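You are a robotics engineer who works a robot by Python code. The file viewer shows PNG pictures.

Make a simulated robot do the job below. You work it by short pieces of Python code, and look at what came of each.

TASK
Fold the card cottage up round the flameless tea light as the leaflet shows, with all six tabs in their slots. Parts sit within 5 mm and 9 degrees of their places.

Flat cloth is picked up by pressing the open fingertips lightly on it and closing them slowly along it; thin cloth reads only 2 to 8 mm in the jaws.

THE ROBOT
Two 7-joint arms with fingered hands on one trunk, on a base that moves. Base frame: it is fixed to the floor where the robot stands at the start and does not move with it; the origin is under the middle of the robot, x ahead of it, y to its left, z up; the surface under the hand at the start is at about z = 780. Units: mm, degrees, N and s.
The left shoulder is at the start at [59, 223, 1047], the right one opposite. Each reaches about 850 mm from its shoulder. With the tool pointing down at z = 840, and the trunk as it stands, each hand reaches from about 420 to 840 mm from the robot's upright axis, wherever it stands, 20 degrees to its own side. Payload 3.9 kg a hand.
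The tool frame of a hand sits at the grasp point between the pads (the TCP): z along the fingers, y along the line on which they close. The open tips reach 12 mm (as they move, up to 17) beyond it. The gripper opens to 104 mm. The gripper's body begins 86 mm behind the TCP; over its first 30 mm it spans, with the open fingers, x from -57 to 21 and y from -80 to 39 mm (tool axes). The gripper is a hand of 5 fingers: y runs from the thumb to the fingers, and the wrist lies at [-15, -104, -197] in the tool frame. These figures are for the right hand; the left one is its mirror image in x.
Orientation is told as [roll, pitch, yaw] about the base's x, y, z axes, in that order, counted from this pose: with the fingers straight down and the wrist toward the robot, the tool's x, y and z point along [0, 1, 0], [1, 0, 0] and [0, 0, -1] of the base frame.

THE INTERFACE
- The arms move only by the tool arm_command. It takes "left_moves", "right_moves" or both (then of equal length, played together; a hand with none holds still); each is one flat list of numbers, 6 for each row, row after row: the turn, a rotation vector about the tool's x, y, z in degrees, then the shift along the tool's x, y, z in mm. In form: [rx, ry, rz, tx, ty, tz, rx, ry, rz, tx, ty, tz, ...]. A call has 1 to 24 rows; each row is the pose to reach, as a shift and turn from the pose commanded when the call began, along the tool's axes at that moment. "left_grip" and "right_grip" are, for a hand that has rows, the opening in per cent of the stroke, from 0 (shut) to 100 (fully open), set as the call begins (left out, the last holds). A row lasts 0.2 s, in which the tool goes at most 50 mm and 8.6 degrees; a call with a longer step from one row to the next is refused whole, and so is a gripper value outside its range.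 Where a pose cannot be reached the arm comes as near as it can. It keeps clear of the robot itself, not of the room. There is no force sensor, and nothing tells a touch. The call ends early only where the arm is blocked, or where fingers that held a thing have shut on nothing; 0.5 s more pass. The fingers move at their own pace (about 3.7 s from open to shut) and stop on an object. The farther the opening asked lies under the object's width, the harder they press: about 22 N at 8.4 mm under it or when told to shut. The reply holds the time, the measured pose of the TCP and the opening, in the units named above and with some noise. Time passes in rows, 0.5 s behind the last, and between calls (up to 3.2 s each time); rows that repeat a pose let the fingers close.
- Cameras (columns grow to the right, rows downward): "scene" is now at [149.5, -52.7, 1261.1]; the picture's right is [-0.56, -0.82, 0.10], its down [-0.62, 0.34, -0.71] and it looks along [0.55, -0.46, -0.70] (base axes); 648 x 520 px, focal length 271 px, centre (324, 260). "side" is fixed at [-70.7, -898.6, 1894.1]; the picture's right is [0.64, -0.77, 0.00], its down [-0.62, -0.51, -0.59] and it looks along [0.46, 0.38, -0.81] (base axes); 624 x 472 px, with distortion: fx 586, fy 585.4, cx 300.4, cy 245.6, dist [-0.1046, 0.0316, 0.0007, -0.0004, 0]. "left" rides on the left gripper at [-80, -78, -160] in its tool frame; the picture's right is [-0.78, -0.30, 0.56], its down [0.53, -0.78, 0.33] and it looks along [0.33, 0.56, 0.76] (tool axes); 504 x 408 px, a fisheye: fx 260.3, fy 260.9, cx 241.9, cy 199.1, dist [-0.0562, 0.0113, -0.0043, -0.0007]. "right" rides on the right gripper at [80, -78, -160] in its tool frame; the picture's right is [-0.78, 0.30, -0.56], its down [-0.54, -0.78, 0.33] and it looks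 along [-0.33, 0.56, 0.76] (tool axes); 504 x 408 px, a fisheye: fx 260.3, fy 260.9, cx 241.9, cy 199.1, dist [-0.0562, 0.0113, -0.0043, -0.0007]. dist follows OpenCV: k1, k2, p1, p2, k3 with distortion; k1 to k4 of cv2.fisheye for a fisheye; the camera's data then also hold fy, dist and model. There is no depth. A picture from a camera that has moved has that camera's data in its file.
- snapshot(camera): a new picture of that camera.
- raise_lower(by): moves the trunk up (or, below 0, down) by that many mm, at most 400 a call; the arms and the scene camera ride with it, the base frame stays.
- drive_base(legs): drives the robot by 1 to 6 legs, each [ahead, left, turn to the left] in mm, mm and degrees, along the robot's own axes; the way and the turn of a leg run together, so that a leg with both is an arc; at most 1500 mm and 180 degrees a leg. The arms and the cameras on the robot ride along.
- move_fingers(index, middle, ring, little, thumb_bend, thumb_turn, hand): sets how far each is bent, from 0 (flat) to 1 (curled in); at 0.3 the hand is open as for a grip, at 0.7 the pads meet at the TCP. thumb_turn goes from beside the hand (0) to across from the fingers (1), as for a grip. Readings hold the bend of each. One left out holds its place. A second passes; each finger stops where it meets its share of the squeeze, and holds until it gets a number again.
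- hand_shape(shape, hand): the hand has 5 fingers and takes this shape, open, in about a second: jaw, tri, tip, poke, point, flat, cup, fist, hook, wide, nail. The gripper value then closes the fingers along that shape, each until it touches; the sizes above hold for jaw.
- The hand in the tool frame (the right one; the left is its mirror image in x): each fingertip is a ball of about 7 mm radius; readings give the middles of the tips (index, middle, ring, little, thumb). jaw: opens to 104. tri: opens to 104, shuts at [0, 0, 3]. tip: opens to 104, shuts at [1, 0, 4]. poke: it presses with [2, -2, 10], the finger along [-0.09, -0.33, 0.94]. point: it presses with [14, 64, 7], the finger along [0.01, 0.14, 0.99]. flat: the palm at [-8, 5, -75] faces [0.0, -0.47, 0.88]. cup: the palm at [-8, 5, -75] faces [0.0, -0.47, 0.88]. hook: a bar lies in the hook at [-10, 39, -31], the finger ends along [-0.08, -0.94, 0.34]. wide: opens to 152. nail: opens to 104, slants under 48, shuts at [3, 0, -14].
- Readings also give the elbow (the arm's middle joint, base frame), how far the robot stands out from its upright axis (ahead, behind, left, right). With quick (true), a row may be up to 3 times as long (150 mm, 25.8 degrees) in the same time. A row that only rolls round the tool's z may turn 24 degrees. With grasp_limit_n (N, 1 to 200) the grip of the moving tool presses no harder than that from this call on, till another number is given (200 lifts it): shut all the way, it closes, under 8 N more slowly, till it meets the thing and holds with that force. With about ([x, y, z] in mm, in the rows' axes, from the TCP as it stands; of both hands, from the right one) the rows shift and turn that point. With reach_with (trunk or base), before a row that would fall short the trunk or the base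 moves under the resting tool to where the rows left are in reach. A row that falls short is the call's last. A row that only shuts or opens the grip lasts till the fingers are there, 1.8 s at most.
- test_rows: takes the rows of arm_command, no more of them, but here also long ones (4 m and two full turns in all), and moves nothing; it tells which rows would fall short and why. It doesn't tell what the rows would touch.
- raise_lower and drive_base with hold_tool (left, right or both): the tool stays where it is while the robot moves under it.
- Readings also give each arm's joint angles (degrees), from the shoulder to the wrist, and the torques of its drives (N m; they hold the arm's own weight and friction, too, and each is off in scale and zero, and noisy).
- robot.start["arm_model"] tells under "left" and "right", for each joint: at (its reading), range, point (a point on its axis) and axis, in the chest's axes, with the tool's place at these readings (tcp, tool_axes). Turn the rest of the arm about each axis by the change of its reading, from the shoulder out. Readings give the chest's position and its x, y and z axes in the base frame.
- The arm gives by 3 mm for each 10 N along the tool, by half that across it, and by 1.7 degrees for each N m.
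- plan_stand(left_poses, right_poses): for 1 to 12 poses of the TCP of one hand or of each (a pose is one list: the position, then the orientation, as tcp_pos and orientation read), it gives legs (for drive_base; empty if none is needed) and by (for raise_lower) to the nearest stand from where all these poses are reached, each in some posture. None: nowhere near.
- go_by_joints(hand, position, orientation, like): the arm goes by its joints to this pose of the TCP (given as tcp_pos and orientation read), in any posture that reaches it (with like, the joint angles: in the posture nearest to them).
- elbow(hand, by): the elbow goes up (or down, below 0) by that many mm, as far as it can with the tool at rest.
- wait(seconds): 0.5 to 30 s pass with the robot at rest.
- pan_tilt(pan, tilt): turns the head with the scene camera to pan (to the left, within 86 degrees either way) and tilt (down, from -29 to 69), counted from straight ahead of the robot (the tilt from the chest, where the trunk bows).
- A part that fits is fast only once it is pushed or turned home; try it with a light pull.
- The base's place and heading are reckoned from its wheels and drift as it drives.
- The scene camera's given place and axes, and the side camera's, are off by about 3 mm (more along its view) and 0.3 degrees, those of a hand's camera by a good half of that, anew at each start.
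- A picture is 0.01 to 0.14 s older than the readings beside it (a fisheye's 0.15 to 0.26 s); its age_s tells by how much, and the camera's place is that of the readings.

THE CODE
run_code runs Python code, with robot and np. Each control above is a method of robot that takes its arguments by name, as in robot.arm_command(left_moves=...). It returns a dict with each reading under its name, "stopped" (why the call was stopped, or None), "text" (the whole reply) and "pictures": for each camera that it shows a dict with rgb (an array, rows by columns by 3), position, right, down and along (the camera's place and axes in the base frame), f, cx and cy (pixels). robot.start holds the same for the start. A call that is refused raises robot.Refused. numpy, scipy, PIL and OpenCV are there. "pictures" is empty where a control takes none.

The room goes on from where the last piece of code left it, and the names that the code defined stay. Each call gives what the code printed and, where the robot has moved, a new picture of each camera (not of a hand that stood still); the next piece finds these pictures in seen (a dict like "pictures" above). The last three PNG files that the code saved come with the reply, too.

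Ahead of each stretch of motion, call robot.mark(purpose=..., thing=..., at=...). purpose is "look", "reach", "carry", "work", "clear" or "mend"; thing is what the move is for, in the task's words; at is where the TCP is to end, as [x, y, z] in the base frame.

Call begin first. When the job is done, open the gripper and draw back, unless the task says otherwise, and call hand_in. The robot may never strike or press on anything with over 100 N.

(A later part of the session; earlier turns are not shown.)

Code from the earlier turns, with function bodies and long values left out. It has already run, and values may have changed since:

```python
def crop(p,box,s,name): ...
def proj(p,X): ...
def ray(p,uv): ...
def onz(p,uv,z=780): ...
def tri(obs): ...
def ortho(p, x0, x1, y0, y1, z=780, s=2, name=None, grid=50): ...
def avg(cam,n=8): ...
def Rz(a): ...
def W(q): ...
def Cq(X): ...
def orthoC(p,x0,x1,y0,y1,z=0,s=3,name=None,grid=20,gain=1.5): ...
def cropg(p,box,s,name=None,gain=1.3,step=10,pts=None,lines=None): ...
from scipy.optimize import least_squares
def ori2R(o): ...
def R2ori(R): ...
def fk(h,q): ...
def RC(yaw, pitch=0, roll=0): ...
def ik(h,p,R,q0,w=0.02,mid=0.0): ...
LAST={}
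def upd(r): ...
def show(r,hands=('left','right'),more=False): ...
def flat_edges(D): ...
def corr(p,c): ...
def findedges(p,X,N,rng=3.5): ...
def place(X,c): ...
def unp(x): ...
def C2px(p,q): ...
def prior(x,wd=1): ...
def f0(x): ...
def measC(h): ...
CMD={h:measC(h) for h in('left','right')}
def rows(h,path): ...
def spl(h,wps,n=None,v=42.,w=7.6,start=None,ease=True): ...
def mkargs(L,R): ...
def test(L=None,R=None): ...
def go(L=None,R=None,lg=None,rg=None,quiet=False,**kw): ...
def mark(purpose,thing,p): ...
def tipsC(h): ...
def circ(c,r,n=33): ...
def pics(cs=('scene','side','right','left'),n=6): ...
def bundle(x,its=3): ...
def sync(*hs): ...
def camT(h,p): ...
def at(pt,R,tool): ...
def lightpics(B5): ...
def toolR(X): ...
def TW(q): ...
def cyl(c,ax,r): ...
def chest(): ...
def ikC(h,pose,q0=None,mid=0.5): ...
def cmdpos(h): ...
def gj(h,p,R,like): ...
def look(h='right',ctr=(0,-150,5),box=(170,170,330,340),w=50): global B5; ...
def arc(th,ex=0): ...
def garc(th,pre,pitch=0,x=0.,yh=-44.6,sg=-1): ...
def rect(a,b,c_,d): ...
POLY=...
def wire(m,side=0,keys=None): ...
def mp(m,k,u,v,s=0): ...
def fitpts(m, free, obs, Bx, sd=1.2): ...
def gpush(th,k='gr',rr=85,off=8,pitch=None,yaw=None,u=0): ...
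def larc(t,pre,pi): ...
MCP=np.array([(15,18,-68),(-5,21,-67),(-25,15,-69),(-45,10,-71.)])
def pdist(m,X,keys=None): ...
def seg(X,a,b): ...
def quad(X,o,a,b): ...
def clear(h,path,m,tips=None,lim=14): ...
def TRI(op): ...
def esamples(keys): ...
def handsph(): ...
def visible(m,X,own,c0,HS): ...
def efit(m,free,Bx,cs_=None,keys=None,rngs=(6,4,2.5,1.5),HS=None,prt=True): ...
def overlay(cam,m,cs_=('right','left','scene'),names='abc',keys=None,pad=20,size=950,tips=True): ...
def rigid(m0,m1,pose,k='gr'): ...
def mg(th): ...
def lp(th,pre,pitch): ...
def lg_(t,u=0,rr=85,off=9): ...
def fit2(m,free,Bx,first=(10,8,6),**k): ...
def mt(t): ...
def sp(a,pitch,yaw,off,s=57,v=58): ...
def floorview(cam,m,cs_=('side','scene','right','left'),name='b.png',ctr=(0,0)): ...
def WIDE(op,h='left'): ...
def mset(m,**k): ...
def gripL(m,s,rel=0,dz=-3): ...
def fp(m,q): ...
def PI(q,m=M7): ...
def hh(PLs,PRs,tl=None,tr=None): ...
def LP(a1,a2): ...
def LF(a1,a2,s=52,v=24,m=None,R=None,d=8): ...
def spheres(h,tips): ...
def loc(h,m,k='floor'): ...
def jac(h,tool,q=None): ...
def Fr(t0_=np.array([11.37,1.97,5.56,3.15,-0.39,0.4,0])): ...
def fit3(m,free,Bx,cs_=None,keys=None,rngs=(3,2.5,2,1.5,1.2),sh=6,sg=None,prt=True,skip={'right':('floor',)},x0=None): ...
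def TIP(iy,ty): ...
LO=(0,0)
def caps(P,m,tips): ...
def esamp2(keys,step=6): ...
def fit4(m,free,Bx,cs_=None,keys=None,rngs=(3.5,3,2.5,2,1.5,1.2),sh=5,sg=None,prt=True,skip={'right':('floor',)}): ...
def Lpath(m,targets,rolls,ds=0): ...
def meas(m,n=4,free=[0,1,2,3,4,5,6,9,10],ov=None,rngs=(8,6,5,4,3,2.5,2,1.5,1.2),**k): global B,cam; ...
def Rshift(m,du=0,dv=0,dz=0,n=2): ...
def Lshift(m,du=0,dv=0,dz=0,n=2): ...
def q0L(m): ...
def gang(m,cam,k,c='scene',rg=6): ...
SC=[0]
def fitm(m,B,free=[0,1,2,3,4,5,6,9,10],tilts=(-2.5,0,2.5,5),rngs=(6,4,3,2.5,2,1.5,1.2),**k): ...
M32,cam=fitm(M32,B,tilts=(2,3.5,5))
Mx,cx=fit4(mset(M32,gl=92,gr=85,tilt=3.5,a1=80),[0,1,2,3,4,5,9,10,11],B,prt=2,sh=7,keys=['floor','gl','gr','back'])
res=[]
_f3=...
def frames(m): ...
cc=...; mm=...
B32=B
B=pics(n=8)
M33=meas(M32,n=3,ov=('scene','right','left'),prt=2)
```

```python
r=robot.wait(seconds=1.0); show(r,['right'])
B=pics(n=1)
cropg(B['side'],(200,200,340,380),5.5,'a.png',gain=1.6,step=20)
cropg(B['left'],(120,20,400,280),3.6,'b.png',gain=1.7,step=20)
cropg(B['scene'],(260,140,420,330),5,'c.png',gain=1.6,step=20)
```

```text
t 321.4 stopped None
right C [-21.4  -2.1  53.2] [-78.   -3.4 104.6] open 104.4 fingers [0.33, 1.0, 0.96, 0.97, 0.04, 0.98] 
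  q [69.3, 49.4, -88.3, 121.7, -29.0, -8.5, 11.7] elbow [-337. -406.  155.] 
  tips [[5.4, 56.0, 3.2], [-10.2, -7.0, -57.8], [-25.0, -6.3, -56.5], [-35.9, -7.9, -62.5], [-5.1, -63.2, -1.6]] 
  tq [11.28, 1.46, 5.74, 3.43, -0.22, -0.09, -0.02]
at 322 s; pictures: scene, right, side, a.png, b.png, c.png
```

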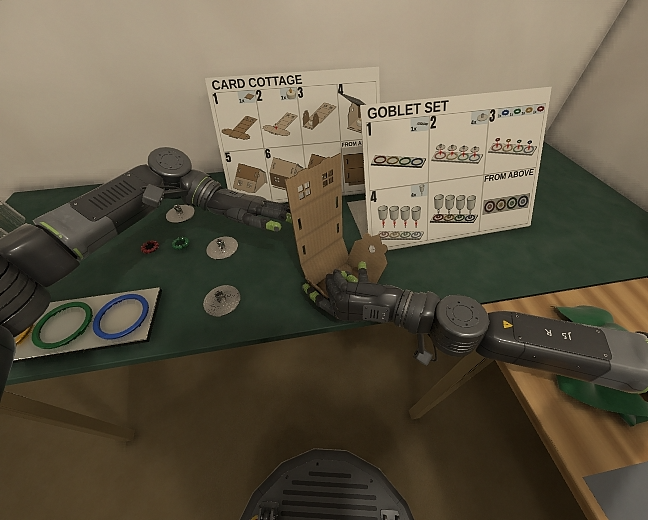

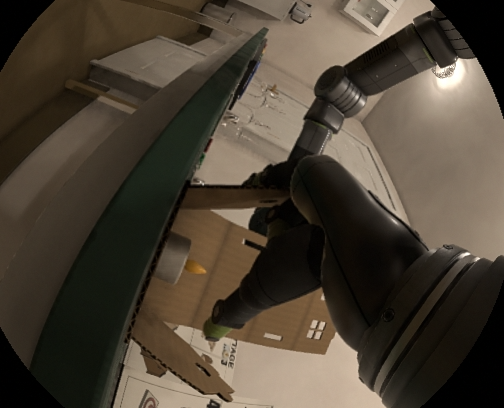

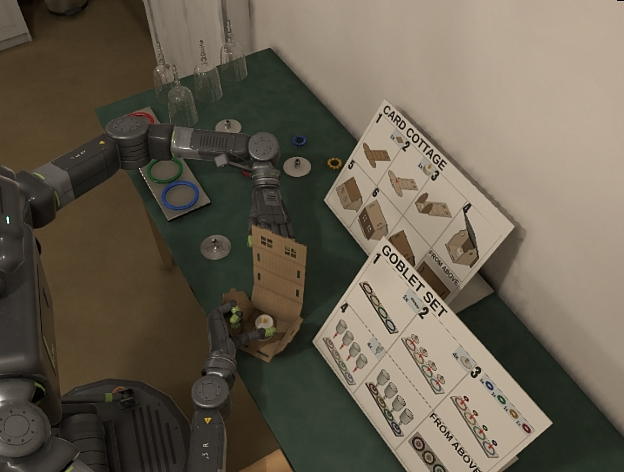

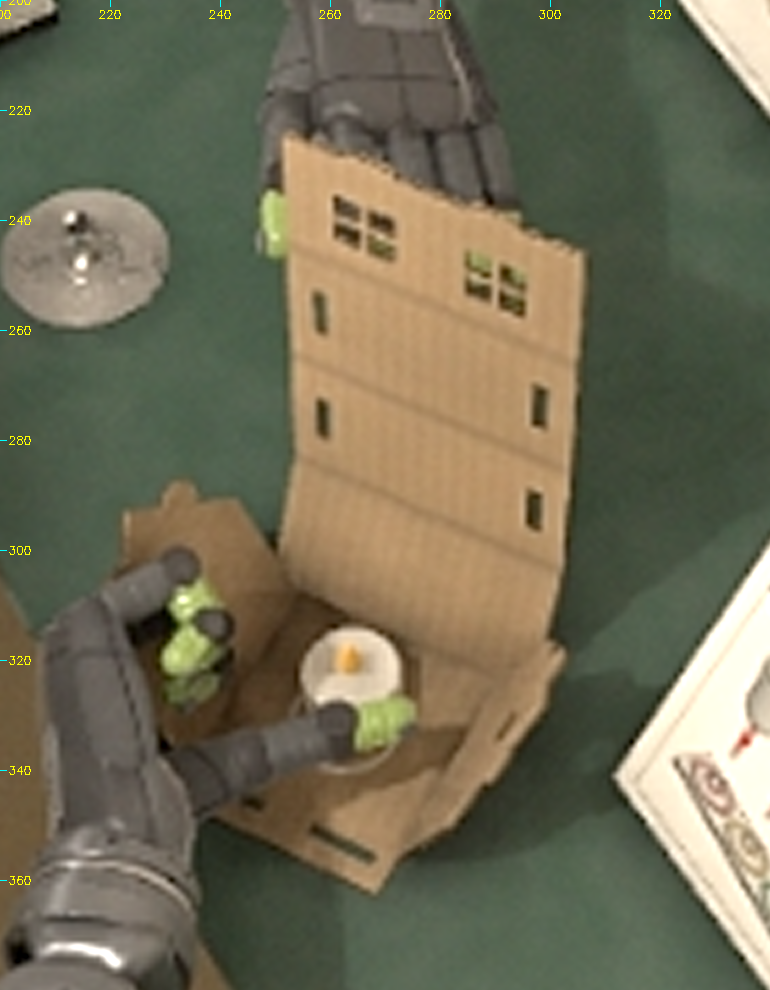

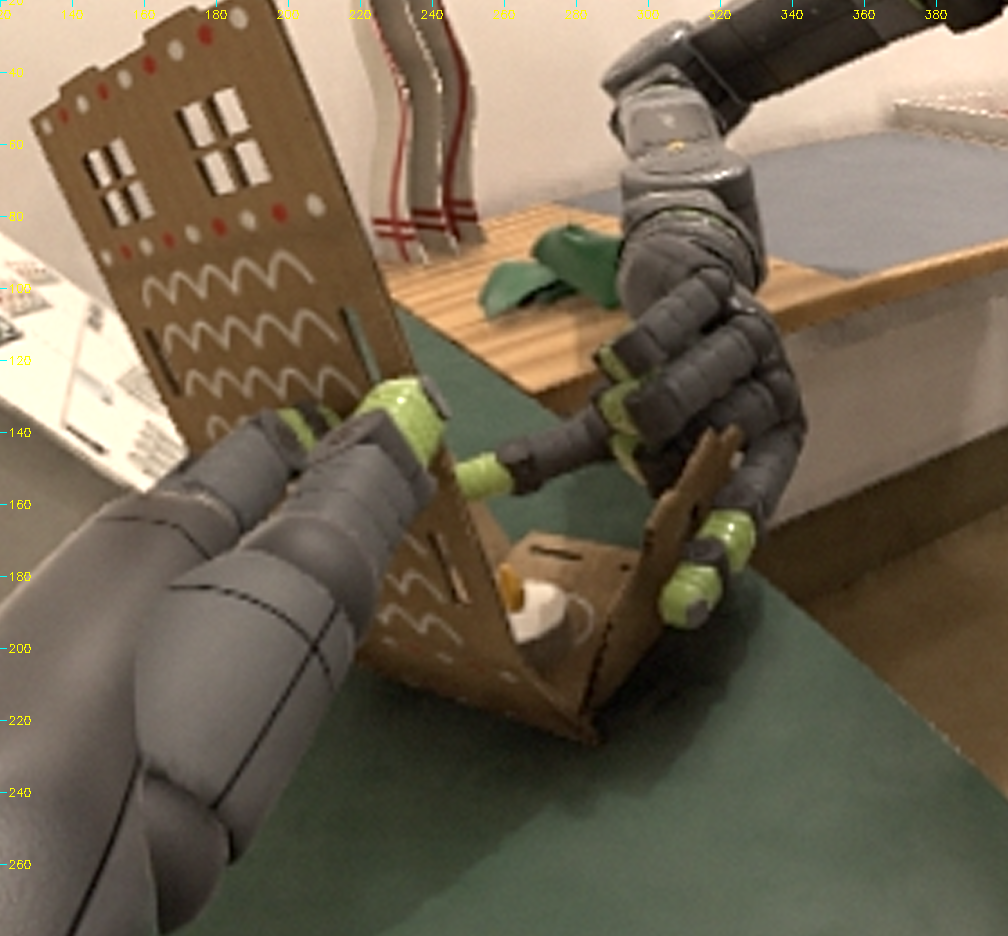

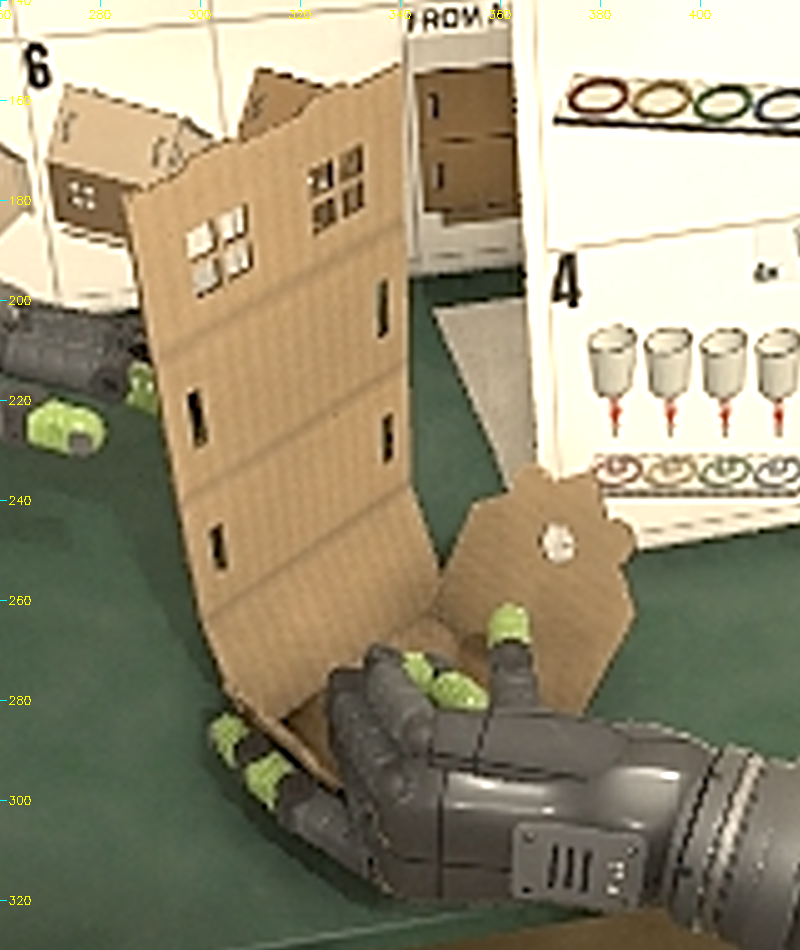

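```python
def ptfit(m,free,obs):
    def f(x):
        mm=m.copy(); mm[free]=x; return np.r_[np.concatenate([proj(B[c],W(mp(mm,*k)))-np.array(q) for c,k,q in obs]),(x-m[free])/100]
    rr=least_squares(f,m[free]); mm=m.copy(); mm[free]=rr.x; print(mm.round(1),abs(rr.fun).max().round(1)); return mm
obs=[('side',('front',60.4,58),(251.5,224)),('side',('front',60.4,-58),(306.9,246)),('side',('floor',-57,-45),(268.5,362.4)),('side',('r1',0,58),(254,283.3)),('side',('r1',0,-58),(302,302.9)),('side',('gl',0,101.9),(222.7,293.3)),
('scene',('front',60.4,58),(285.8,179.4)),('scene',('front',60.4,-58),(340,153)),('scene',('gr',0,101.9),(379.4,234.2)),('scene',('r1',0,58),(300.4,263.6)),('scene',('r1',0,-58),(342.4,237.4))]
M33=ptfit(mset(M32,tilt=0,roll=0,a3=0,z=0),[0,1,2,3,4,5,6],obs)
M33=meas(M33,n=3,rngs=(4,3,2.5,2,1.5,1.2),prt=2); print(SC)
overlay(cam,M33,cs_=('left','right'),names='ac'); floorview(cam,M33,cs_=('side','right','left'),ctr=(8,2))
```

```text
[-11.8 -30.2  32.8  65.2  65.7  62.   23.9   0.    0.    0.    0.    0. ] 1.3
fit [-9.7, -29.5, 32.5, 65.3, 65.4, 62.9, 23.2, 0.0, 0.0, 0.0, -0.0, 0.0] sd [0.73 0.71 0.1  0.14 0.1  0.22 0.24 0.15 0.09] {'scene': 210, 'side': 264, 'right': 123, 'left': 173} med 0.17
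   {'scene': ([0.5, -0.5, 0.1], [0.05, -0.01, 0.03]), 'side': ([-2.5, 0.2, 2.4], [-0.0, 0.2, 0.16]), 'right': ([-1.1, 1.1, -1.4], [0.08, -0.19, 0.08]), 'left': ([0.4, 0.1, -1.9], [-0.15, 0.26, -0.26])}
R [[24.0, 82.4, 49.6], [-15.1, -30.8, 53.7]] L [[76.9, 26.8, -7.7], [67.9, 4.7, -12.3], [93.7, 78.3, -22.0]]
[665.3180869417681]
at 322 s; pictures: a.png, c.png, b.png
```

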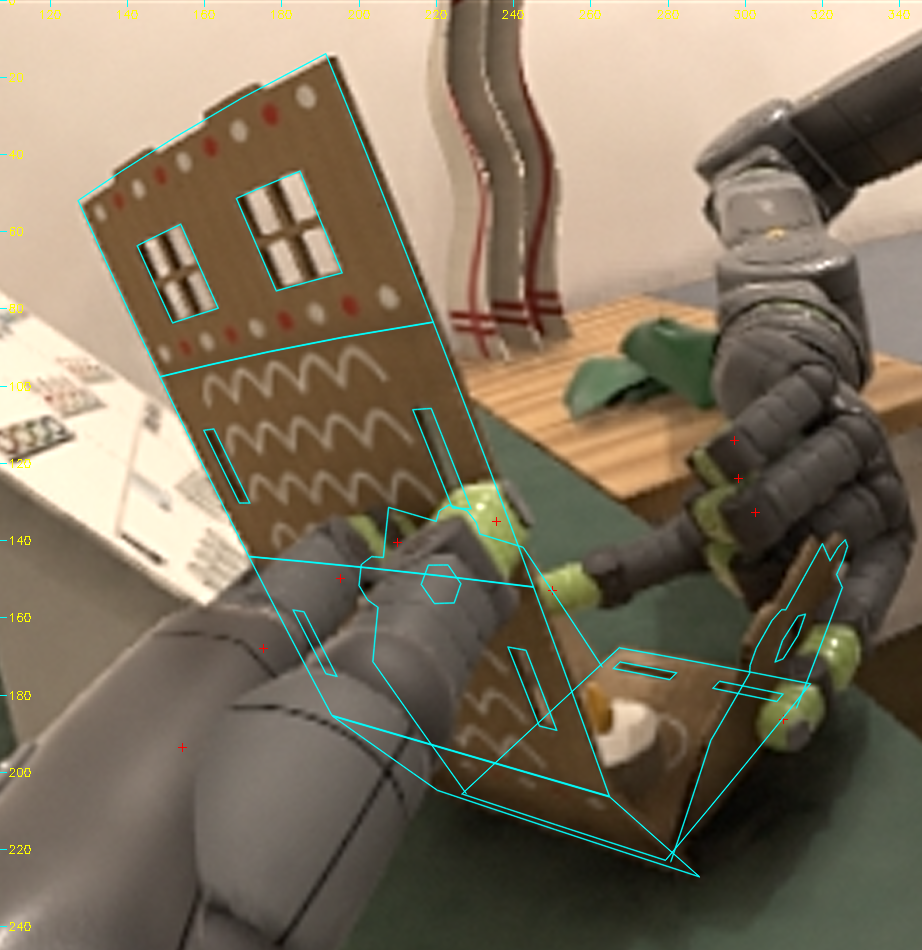

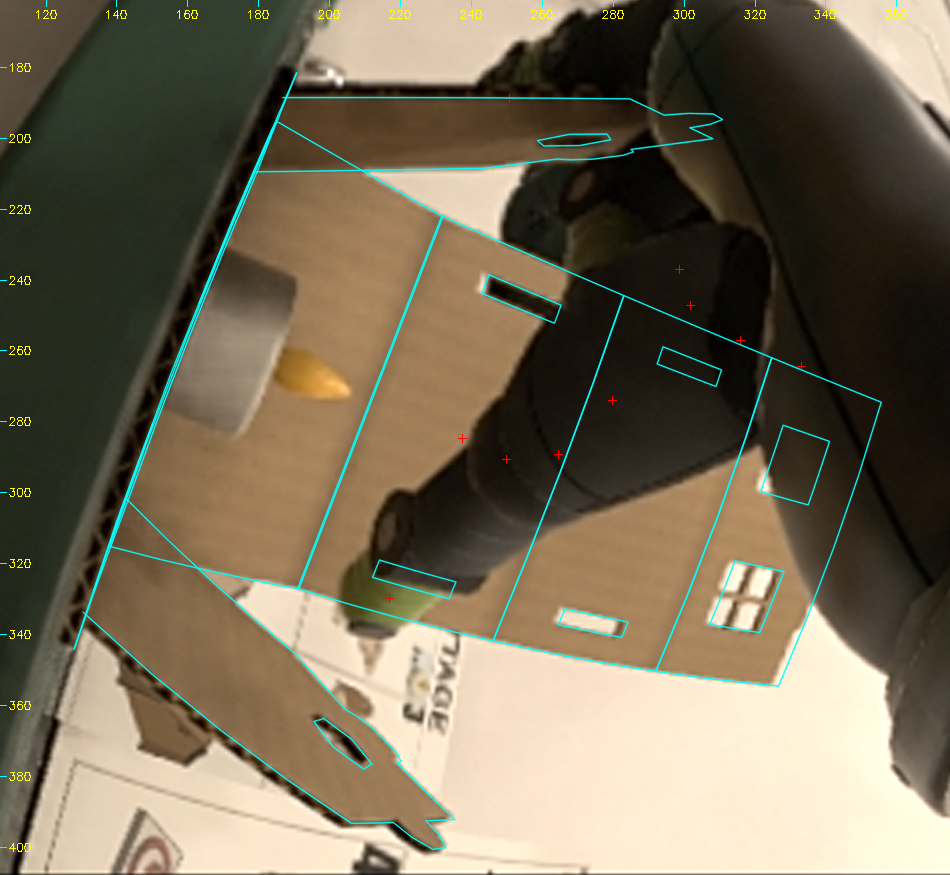

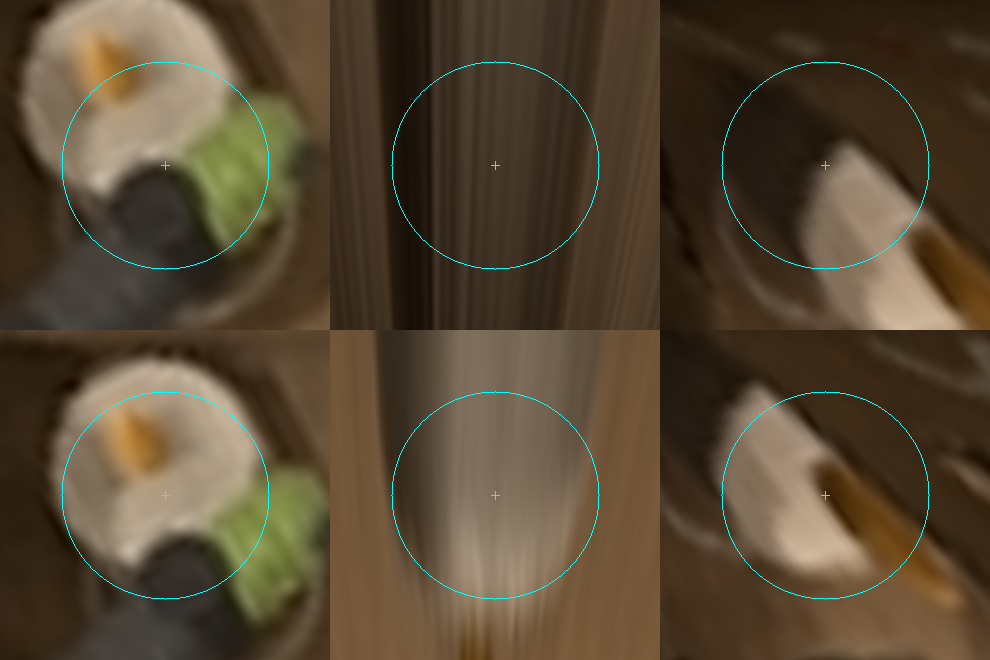

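```python
import inspect
print(M33.round(1))
m=meas(M33,n=3)
from PIL import Image
ims=[Image.fromarray(B[c]['rgb'].astype(np.uint8)) for c in('scene','side','right','left')]
Wd=648+624; im=Image.new('RGB',(Wd,520+408))
im.paste(ims[0],(0,0)); im.paste(ims[1],(648,0)); im.paste(ims[2],(0,520)); im.paste(ims[3],(648,520)); im.save('/tmp/all.png')
```

```text
[ -9.7 -29.5  32.5  65.3  65.4  62.9  23.2   0.    0.    0.   -0.    0. ]
fit [-9.6, -29.5, 32.5, 65.2, 65.4, 62.9, 23.2, 0.0, 0.0, 0.0, -0.0, 0.0] sd [0.73 0.71 0.1  0.14 0.1  0.22 0.24 0.15 0.09] {'scene': 210, 'side': 263, 'right': 124, 'left': 175} med 0.17
R [[24.1, 82.4, 49.6], [-15.1, -30.7, 53.7]] L [[76.9, 26.9, -7.7], [67.9, 4.7, -12.3], [93.7, 78.4, -22.1]]
at 322 s; pictures: all.png
```

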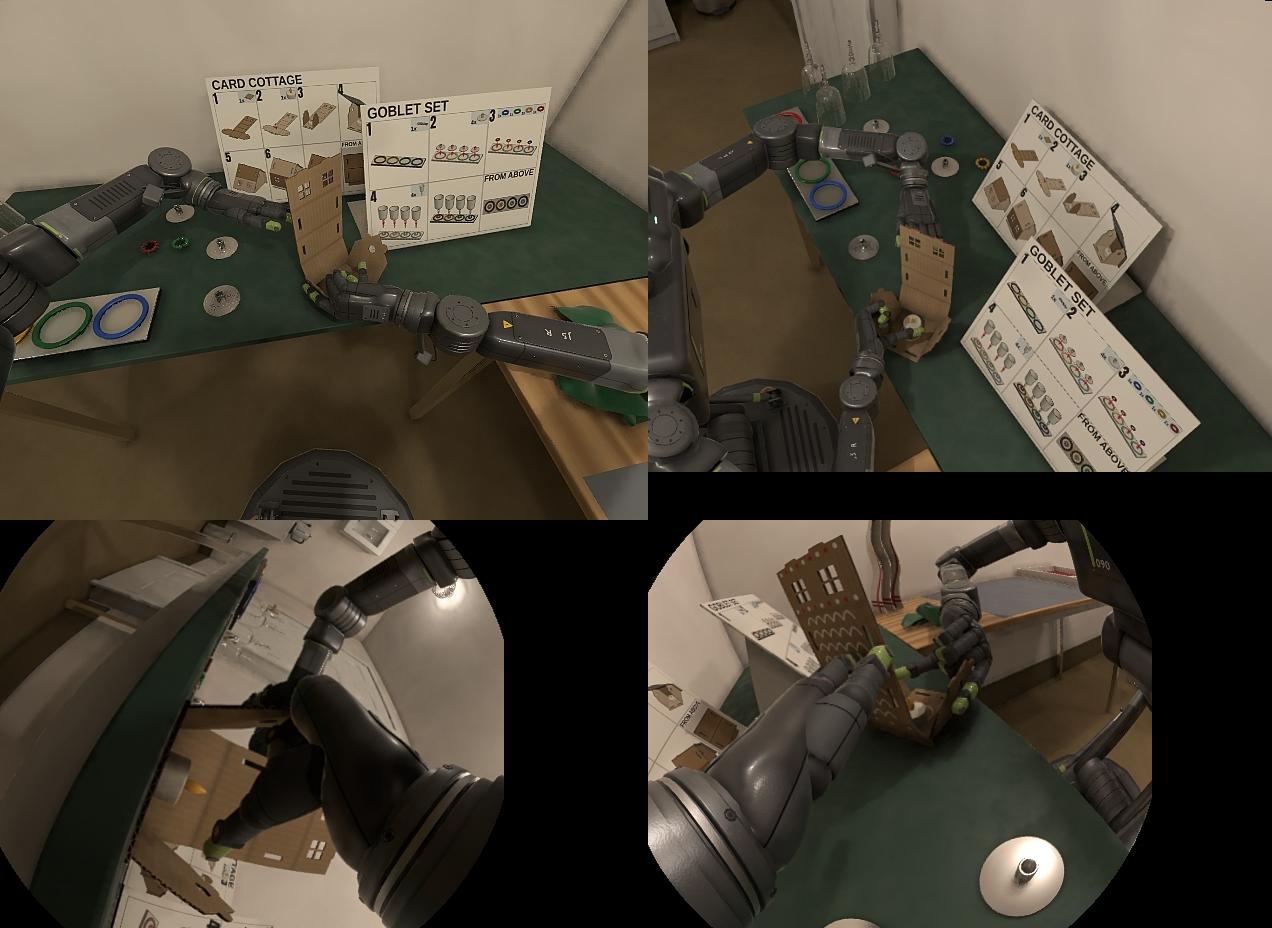

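```python
cropg(cam['left'],(220,60,380,240),5.5,'a.png',gain=1.7,step=20,pts=W(tipsC('right')))
cropg(cam['scene'],(280,220,420,340),7,'b.png',gain=1.7,step=20,pts=W(tipsC('right')))
cropg(cam['side'],(195,270,315,380),8,'c.png',gain=1.7,step=20,pts=W(tipsC('right')))
print(loc('right',m)); print(loc('right',m,'gl')); print(LAST['right_fingertips']); print({k:v for k,v in LAST.items() if 'finger' in k or 'bend' in k or 'open' in k})
print(POLY)
```

```text
[[ 24.1  82.4  49.6]
 [-49.4  38.3  73.7]
 [-45.3  36.8  88. ]
 [-49.5  35.7  99.8]
 [-15.1 -30.7  53.7]]
[[ 24.1  60.7 -13.1]
 [-49.4  64.1  37. ]
 [-45.3  76.4  44.4]
 [-49.5  86.7  50.3]
 [-15.1  17.   91.3]]
[[5.4, 56.0, 3.2], [-10.2, -7.0, -57.8], [-25.0, -6.3, -56.5], [-35.9, -7.9, -62.5], [-5.1, -63.2, -1.6]]
{'left_opening': 39.5, 'left_bend': [0.0, 0.0, 0.0, 0.0, 0.7, 0.0], 'left_fingertips': [[-10.5, 96.1, -23.9], [10.6, 106.7, -17.9], [33.4, 96.9, -24.6], [55.6, 75.8, -35.3], [-41.8, 55.3, -46.1]], 'right_opening': 104.4, 'right_bend': [0.33, 1.0, 0.96, 0.97, 0.04, 0.98], 'right_fingertips': [[5.4, 56.0, 3.2], [-10.2, -7.0, -57.8], [-25.0, -6.3, -56.5], [-35.9, -7.9, -62.5], [-5.1, -63.2, -1.6]]}
{'floor': [array([[-57. , -45. ],
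       [ 44.2, -45. ],
       [ 44.2,  45. ],
       [-57. ,  45. ],
       [-57. , -45. ]]), array([[-47.7,  10. ],
       [-42.7,  10. ],
       [-42.7,  38. ],
       [-47.7,  38. ],
       [-47.7,  10. ]]), array([[-47.7, -38. ],
       [-42.7, -38. ],
       [-42.7, -10. ],
       [-47.7, -10. ],
       [-47.7, -38. ]])], 'gl': [array([[-43. ,   0. ],
       [-43. ,  59. ],
       [-28.5,  73.5],
       [-30.3,  78. ],
       [-29.8,  84. ],
       [-24. ,  89.8],
       [-18.5,  90. ],
       [-14.5,  87.3],
       [  0. , 101.9],
       [ 14.5,  87.3],
       [ 18.5,  90. ],
       [ 24. ,  89.8],
       [ 29.8,  84. ],
       [ 30.3,  78. ],
       [ 28.5,  73.5],
       [ 43. ,  59. ],
       [ 43. ,   0. ]]), array([[ 0.        , 75.2       ],
       [ 7.53442101, 70.85      ],
       [ 7.53442101, 62.15      ],
       [ 0.        , 57.8       ],
       [-7.53442101, 62.15      ],
       [-7.53442101, 70.85      ],
       [-0.        , 75.2       ]])], 'gr': [array([[-43. ,   0. ],
       [-43. ,  59. ],
       [-28.5,  73.5],
       [-30.3,  78. ],
       [-29.8,  84. ],
       [-24. ,  89.8],
       [-18.5,  90. ],
       [-14.5,  87.3],
       [  0. , 101.9],
       [ 14.5,  87.3],
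       [ 18.5,  90. ],
       [ 24. ,  89.8],
       [ 29.8,  84. ],
       [ 30.3,  78. ],
       [ 28.5,  73.5],
       [ 43. ,  59. ],
       [ 43. ,   0. ]]), array([[ 0.        , 75.2       ],
       [ 7.53442101, 70.85      ],
       [ 7.53442101, 62.15      ],
       [ 0.        , 57.8       ],
       [-7.53442101, 62.15      ],
       [-7.53442101, 70.85      ],
       [-0.        , 75.2       ]])], 'back': [array([[  0. , -58. ],
       [ 60.4, -58. ],
       [ 60.4,  58. ],
       [  0. ,  58. ],
       [  0. , -58. ]])], 'r1': [array([[  0. , -58. ],
       [ 63.4, -58. ],
       [ 63.4,  58. ],
       [  0. ,  58. ],
       [  0. , -58. ]]), array([[19.5, 42. ],
       [44.3, 42. ],
       [44.3, 47.8],
       [19.5, 47.8],
       [19.5, 42. ]]), array([[ 19.5, -47.8],
       [ 44.3, -47.8],
       [ 44.3, -42. ],
       [ 19.5, -42. ],
       [ 19.5, -47.8]])], 'r2': [array([[  0. , -58. ],
       [ 63.4, -58. ],
       [ 63.4,  58. ],
       [  0. ,  58. ],
       [  0. , -58. ]]), array([[19.5, 42. ],
       [44.3, 42. ],
       [44.3, 47.8],
       [19.5, 47.8],
       [19.5, 42. ]]), array([[ 19.5, -47.8],
       [ 44.3, -47.8],
       [ 44.3, -42. ],
       [ 19.5, -42. ],
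       [ 19.5, -47.8]])], 'front': [array([[  0., -58.],
       [ 60., -58.],
       [ 60.,  58.],
       [  0.,  58.],
       [  0., -58.]]), array([[14.5, 13. ],
       [39. , 13. ],
       [39. , 37.5],
       [14.5, 37.5],
       [14.5, 13. ]]), array([[ 14.5, -37.5],
       [ 39. , -37.5],
       [ 39. , -13. ],
       [ 14.5, -13. ],
       [ 14.5, -37.5]])]}
at 322 s; pictures: a.png, b.png, c.png
```

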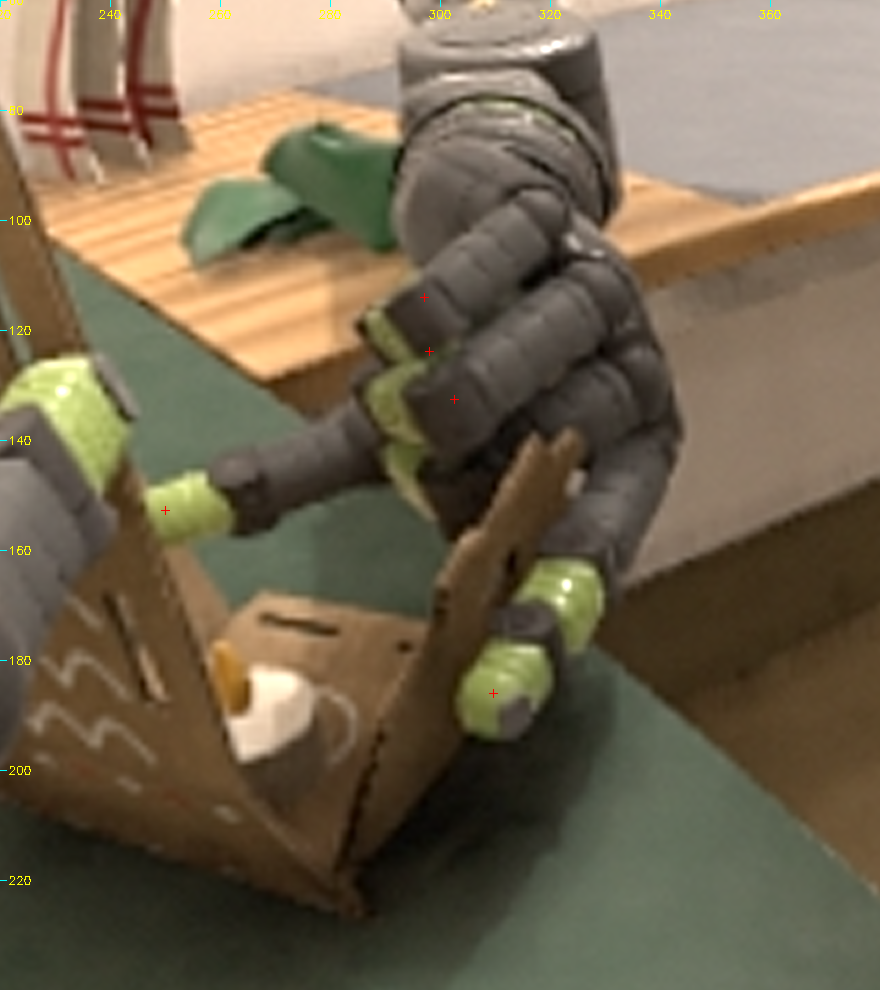

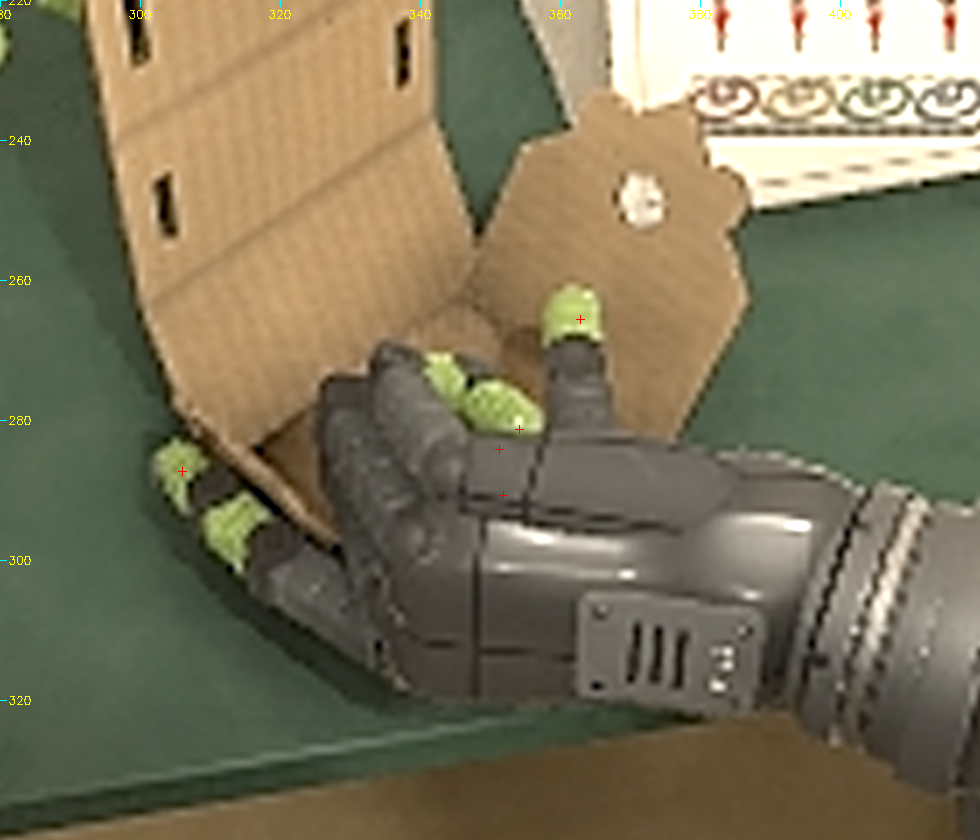

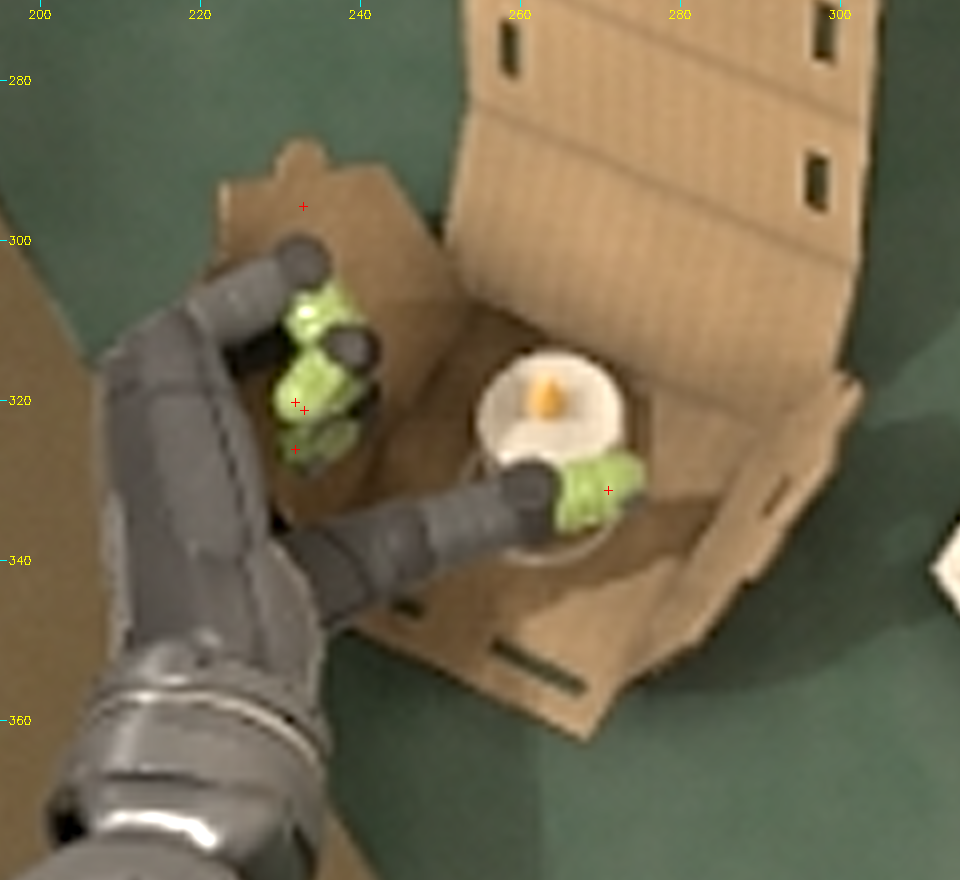

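```python
M34=m.copy(); print(MCP, LO)
def sph(h,pose,tips,m,k='floor'):
    a,ra,na=spheres(h,tips); o,u,v,n=frames(m)[k]; P=(pose[0]+a@pose[1].T-o)@np.array([u,v,n]).T
    return {nm:(P[i].round(0).tolist(),ra[i]) for i,nm in enumerate(na) if nm!='palm'}
print(sph('right',measC('right'),LAST['right_fingertips'],m,'gl'))
LO=np.array([14,3.5]) if np.size(LO)==2 else LO
P1=Rshift(m,-85,0,0,n=8)
clear('right',[CMD['right']]+P1,m,LAST['right_fingertips'])
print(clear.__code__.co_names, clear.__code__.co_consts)
```

```text
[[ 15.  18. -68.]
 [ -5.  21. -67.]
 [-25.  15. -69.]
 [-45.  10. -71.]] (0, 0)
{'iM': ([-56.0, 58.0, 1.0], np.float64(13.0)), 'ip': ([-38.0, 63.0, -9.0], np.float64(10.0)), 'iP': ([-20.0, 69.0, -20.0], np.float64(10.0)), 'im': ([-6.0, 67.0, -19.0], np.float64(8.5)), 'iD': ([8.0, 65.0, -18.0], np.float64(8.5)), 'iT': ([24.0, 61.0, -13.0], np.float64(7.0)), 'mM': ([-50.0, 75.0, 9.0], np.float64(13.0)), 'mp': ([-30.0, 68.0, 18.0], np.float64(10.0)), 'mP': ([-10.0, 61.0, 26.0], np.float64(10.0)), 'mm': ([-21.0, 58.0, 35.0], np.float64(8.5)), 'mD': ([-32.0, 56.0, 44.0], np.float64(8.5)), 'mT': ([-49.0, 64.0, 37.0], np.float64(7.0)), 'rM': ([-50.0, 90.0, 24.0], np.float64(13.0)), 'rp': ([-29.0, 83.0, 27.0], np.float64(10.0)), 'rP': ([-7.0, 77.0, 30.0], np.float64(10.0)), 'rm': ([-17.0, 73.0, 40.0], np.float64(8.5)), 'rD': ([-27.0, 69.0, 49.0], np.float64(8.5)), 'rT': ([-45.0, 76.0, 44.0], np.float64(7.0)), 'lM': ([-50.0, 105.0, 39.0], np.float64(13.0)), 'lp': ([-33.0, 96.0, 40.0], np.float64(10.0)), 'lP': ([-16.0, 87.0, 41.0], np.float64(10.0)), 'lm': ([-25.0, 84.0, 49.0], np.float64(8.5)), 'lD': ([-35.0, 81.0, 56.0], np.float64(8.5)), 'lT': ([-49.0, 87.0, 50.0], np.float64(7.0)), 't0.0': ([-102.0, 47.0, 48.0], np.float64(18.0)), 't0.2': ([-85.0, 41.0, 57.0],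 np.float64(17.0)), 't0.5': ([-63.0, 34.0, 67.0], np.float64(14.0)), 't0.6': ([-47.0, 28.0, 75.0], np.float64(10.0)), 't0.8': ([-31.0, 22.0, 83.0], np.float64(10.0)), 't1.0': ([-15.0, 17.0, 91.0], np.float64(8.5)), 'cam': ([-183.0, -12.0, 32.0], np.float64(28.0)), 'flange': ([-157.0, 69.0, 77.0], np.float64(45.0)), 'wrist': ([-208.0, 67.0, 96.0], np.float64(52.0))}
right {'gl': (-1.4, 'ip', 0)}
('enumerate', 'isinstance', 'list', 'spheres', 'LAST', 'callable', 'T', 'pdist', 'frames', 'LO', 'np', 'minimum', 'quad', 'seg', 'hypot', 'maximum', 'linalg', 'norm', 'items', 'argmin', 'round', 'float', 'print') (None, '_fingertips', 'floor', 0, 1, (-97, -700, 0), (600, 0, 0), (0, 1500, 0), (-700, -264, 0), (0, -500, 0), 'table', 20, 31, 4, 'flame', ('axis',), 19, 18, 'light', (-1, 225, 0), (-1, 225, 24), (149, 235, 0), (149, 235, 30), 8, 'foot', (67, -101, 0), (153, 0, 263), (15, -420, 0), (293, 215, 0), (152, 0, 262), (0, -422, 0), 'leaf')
at 322 s; pictures: none, as the robot has not moved
```

```python
LO=(14,3.5)
print(LAST['right_joint angles'],LAST['left_joint angles'])
print([(j['range']) for j in robot.start['arm_model']['right']['joints']] if 'joints' in robot.start['arm_model']['right'] else robot.start['arm_model']['right'].keys())
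for x_,y_,yw in[(0,0,0),(0,5,6),(5,12,8),(-5,-5,12)]:
  mm=mset(m,x=x_,y=y_,yaw=yw,gl=90,gr=90)
  for pt,ro,ry in[(20,-72,0),(20,-72,8),(25,-65,0)]:
    ps=at(fp(mm,(-32,30,8)),RC(90+yw+ry,pt,ro),[6,40,7]); q,e,J=ikC('right',ps)
    print((x_,y_,yw),(pt,ro,ry),q.round(0),np.round(e,1),'elbow',J[3].round(0))
  for a1,a2 in[(50,22),(90,45)]:
    ps=LF(a1,a2,s=77,v=27,m=mm,R=RC(-95,-22,-25 if a1<60 else -15)); q,e,J=ikC('left',ps); print('   L',q.round(0),np.round(e,1))
```

```text
[69.3, 49.4, -88.3, 121.7, -29.0, -8.5, 11.7] [84.8, 40.6, -76.7, 66.4, 141.6, -80.0, -60.7]
dict_keys(['at', 'range', 'point', 'axis', 'slides', 'tcp', 'tool_axes'])
(0, 0, 0) (20, -72, 0) [  84.   38. -103.  132.    1.  -53.  -16.] 0.0 elbow [-267. -371.  188.]
(0, 0, 0) (20, -72, 8) [  91.   41. -109.  130.    1.  -39.  -15.] 0.0 elbow [-272. -384.  220.]
(0, 0, 0) (25, -65, 0) [  92.   33. -105.  131.   16.  -59.  -17.] 0.0 elbow [-238. -351.  222.]
   L [ 87.  22. -72.  30. 135. -96. -71.] 0.0
   L [ 78.  50. -72.  90. 132. -64. -56.] 0.0
(0, 5, 6) (20, -72, 0) [  88.   40. -107.  131.    1.  -43.  -16.] 0.0 elbow [-272. -381.  210.]
(0, 5, 6) (20, -72, 8) [  96.   42. -115.  128.   -1.  -29.  -12.] 0.0 elbow [-273. -388.  244.]
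(0, 5, 6) (25, -65, 0) [  96.   35. -109.  131.   17.  -50.  -18.] 0.0 elbow [-244. -361.  243.]
   L [ 86.  26. -72.  34. 136. -95. -71.] 0.0
   L [ 78.  51. -72.  91. 132. -64. -56.] 0.0
(5, 12, 8) (20, -72, 0) [  90.   39. -109.  129.    2.  -40.  -15.] 0.0 elbow [-266. -378.  218.]
(5, 12, 8) (20, -72, 8) [  98.   40. -117.  126.   -2.  -26.  -10.] 0.0 elbow [-267. -383.  252.]
(5, 12, 8) (25, -65, 0) [  98.   34. -111.  129.   17.  -46.  -18.] 0.0 elbow [-240. -358.  253.]
   L [ 87.  25. -72.  31. 136. -97. -72.] 0.0
   L [ 78.  51. -71.  90. 133. -65. -57.] 0.0
(-5, -5, 12) (20, -72, 0) [  94.   45. -114.  130.   -1.  -31.  -14.] 0.0 elbow [-288. -398.  237.]
(-5, -5, 12) (20, -72, 8) [ 102.   45. -121.  126.   -9.  -18.   -6.] 0.0 elbow [-286. -399.  268.]
(-5, -5, 12) (25, -65, 0) [ 103.   39. -116.  131.   15.  -38.  -19.] 0.0 elbow [-260. -378.  273.]
   L [ 85.  29. -72.  41. 136. -93. -68.] 0.0
   L [ 78.  50. -72.  93. 131. -62. -54.] 0.0
at 322 s; pictures: none, as the robot has not moved
```

```python
o,u,v,n=frames(m)['floor']; p0,R0_=CMD['right']
Rb=RC(102,0,-66)
PR=spl('right',[(p0-35*u+2*v,R0_),(p0-70*u+3*v+[0,0,2],RC(104,-2,-74)),(p0-92*u+[0,0,3],Rb)],n=7)
PL=Lpath(m,[(61,23,0),(59,23,0),(57,22.5,0),(55,22.5,0),(53.5,22,0),(52.5,22,0),(52,22,0)],[-25]*7)
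clear('right',PR,m,LAST['right_fingertips']); print([ (ikC('right',p)[0].round(0).tolist(),ikC('right',p)[2][3].round(0).tolist()) for p in (PR[0],PR[3],PR[-1])])
test(PL,PR)
```

```text
right {'gl': (1.8, 'ip', 0)}
[([68.0, 51.0, -87.0, 123.0, -29.0, -8.0, 11.0], [-348.0, -410.0, 151.0]), ([74.0, 62.0, -95.0, 134.0, -24.0, -10.0, 9.0], [-388.0, -438.0, 190.0]), ([91.0, 63.0, -110.0, 138.0, -7.0, -14.0, 3.0], [-382.0, -445.0, 237.0])]
every row is in reach
left fingertips at the last pose, as now bent (base frame): [[440.0, -413.0, 900.0], [450.0, -433.0, 891.0], [473.0, -437.0, 883.0], [504.0, -428.0, 876.0], [445.0, -360.0, 915.0]]
right fingertips at the last pose, as now bent (base frame): [[254.0, -398.0, 829.0], [197.0, -452.0, 869.0], [205.0, -453.0, 882.0], [202.0, -454.0, 895.0], [238.0, -515.0, 841.0]]
at 322 s; pictures: scene, side
```

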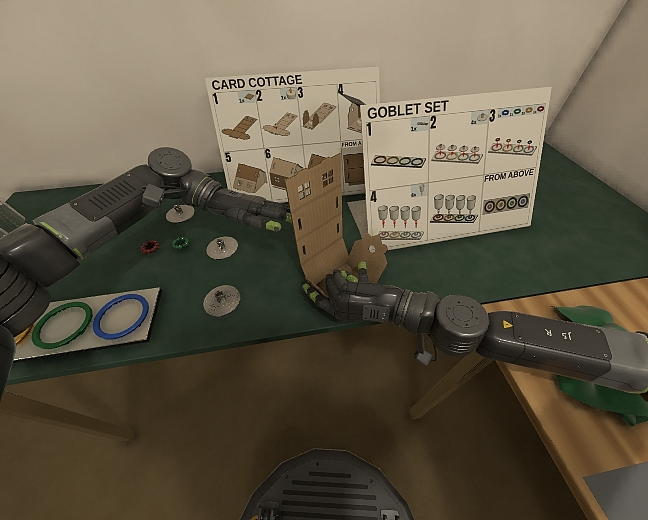

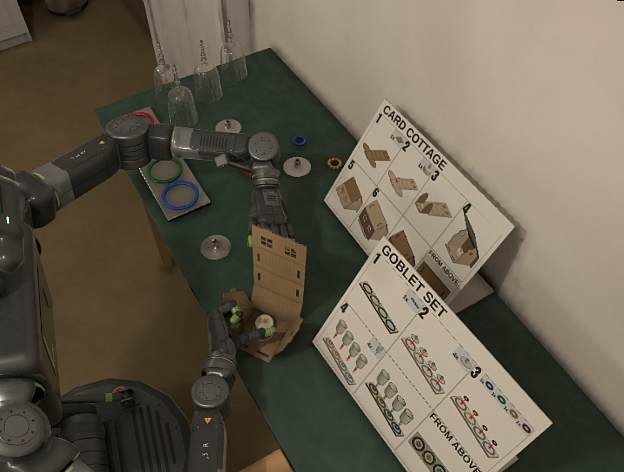

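```python
mark('mend','card cottage',PR[-1][0])
r=go(PL,PR)
upd(robot.hand_shape(shape='tip',hand='right')); print(LAST['right_fingertips'],LAST['right_bend'])
m=meas(mset(m,a1=52.5,a2=22),n=2)
```

```text
left err [-0.6 -0.7 -0.6] [ 0.  -0.   0.2]
right err [-2.   0.1  1.4] [-0.1  0.2  0.1]
t 323.6 stopped None
left C [ 76.3 131.3  58.6] [-25.  -22.  -94.8] open 39.3 fingers [0.0, 0.0, 0.0, 0.0, 0.7, 0.0] 
  q [84.5, 37.7, -76.1, 57.3, 141.1, -84.9, -64.8] elbow [-86. 426. 201.] 
  tips [[-11.8, 96.3, -24.0], [10.6, 106.7, -17.9], [33.4, 96.9, -24.6], [55.6, 75.8, -35.3], [-41.8, 55.3, -46.1]] 
  tq [17.5, 2.95, 6.88, 2.67, 1.04, 0.17, -0.01]
right C [-100.8  -50.8   57.6] [-65.8   0.1 102.1] open 99.4 fingers [0.34, 1.0, 0.96, 0.97, 0.04, 0.98] 
  q [94.2, 63.0, -113.0, 138.3, -9.3, -14.6, 5.6] elbow [-380. -447.  248.] 
  tips [[6.0, 51.2, 4.4], [-10.2, -7.0, -57.8], [-25.0, -6.3, -56.5], [-35.9, -7.9, -62.5], [-5.1, -63.2, -1.6]] 
  tq [9.44, -0.19, 4.73, 2.4, -0.25, 0.06, -0.04]
[[1.8, 55.8, 2.6], [-9.2, -4.6, -46.8], [-25.3, -7.3, -55.3], [-37.4, -9.0, -61.5], [1.2, -60.3, 0.6]] [0.31, 0.93, 0.95, 0.96, 0.17, 0.98]
fit [-17.7, -44.1, 34.8, 58.5, 65.3, 47.5, 21.0, 0.0, 0.0, 0.1, -0.1, 0.0] sd [0.79 0.73 0.1  0.12 0.14 0.26 0.27 0.15 0.11] {'scene': 269, 'side': 315, 'right': 101, 'left': 183} med 0.12
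R [[-47.9, 93.3, 53.9], [-94.2, -13.2, 55.4]] L [[84.0, 29.4, -11.7], [76.1, 6.3, -19.0], [104.7, 79.5, -23.2]]
at 327 s; pictures: scene, right, left, side
```

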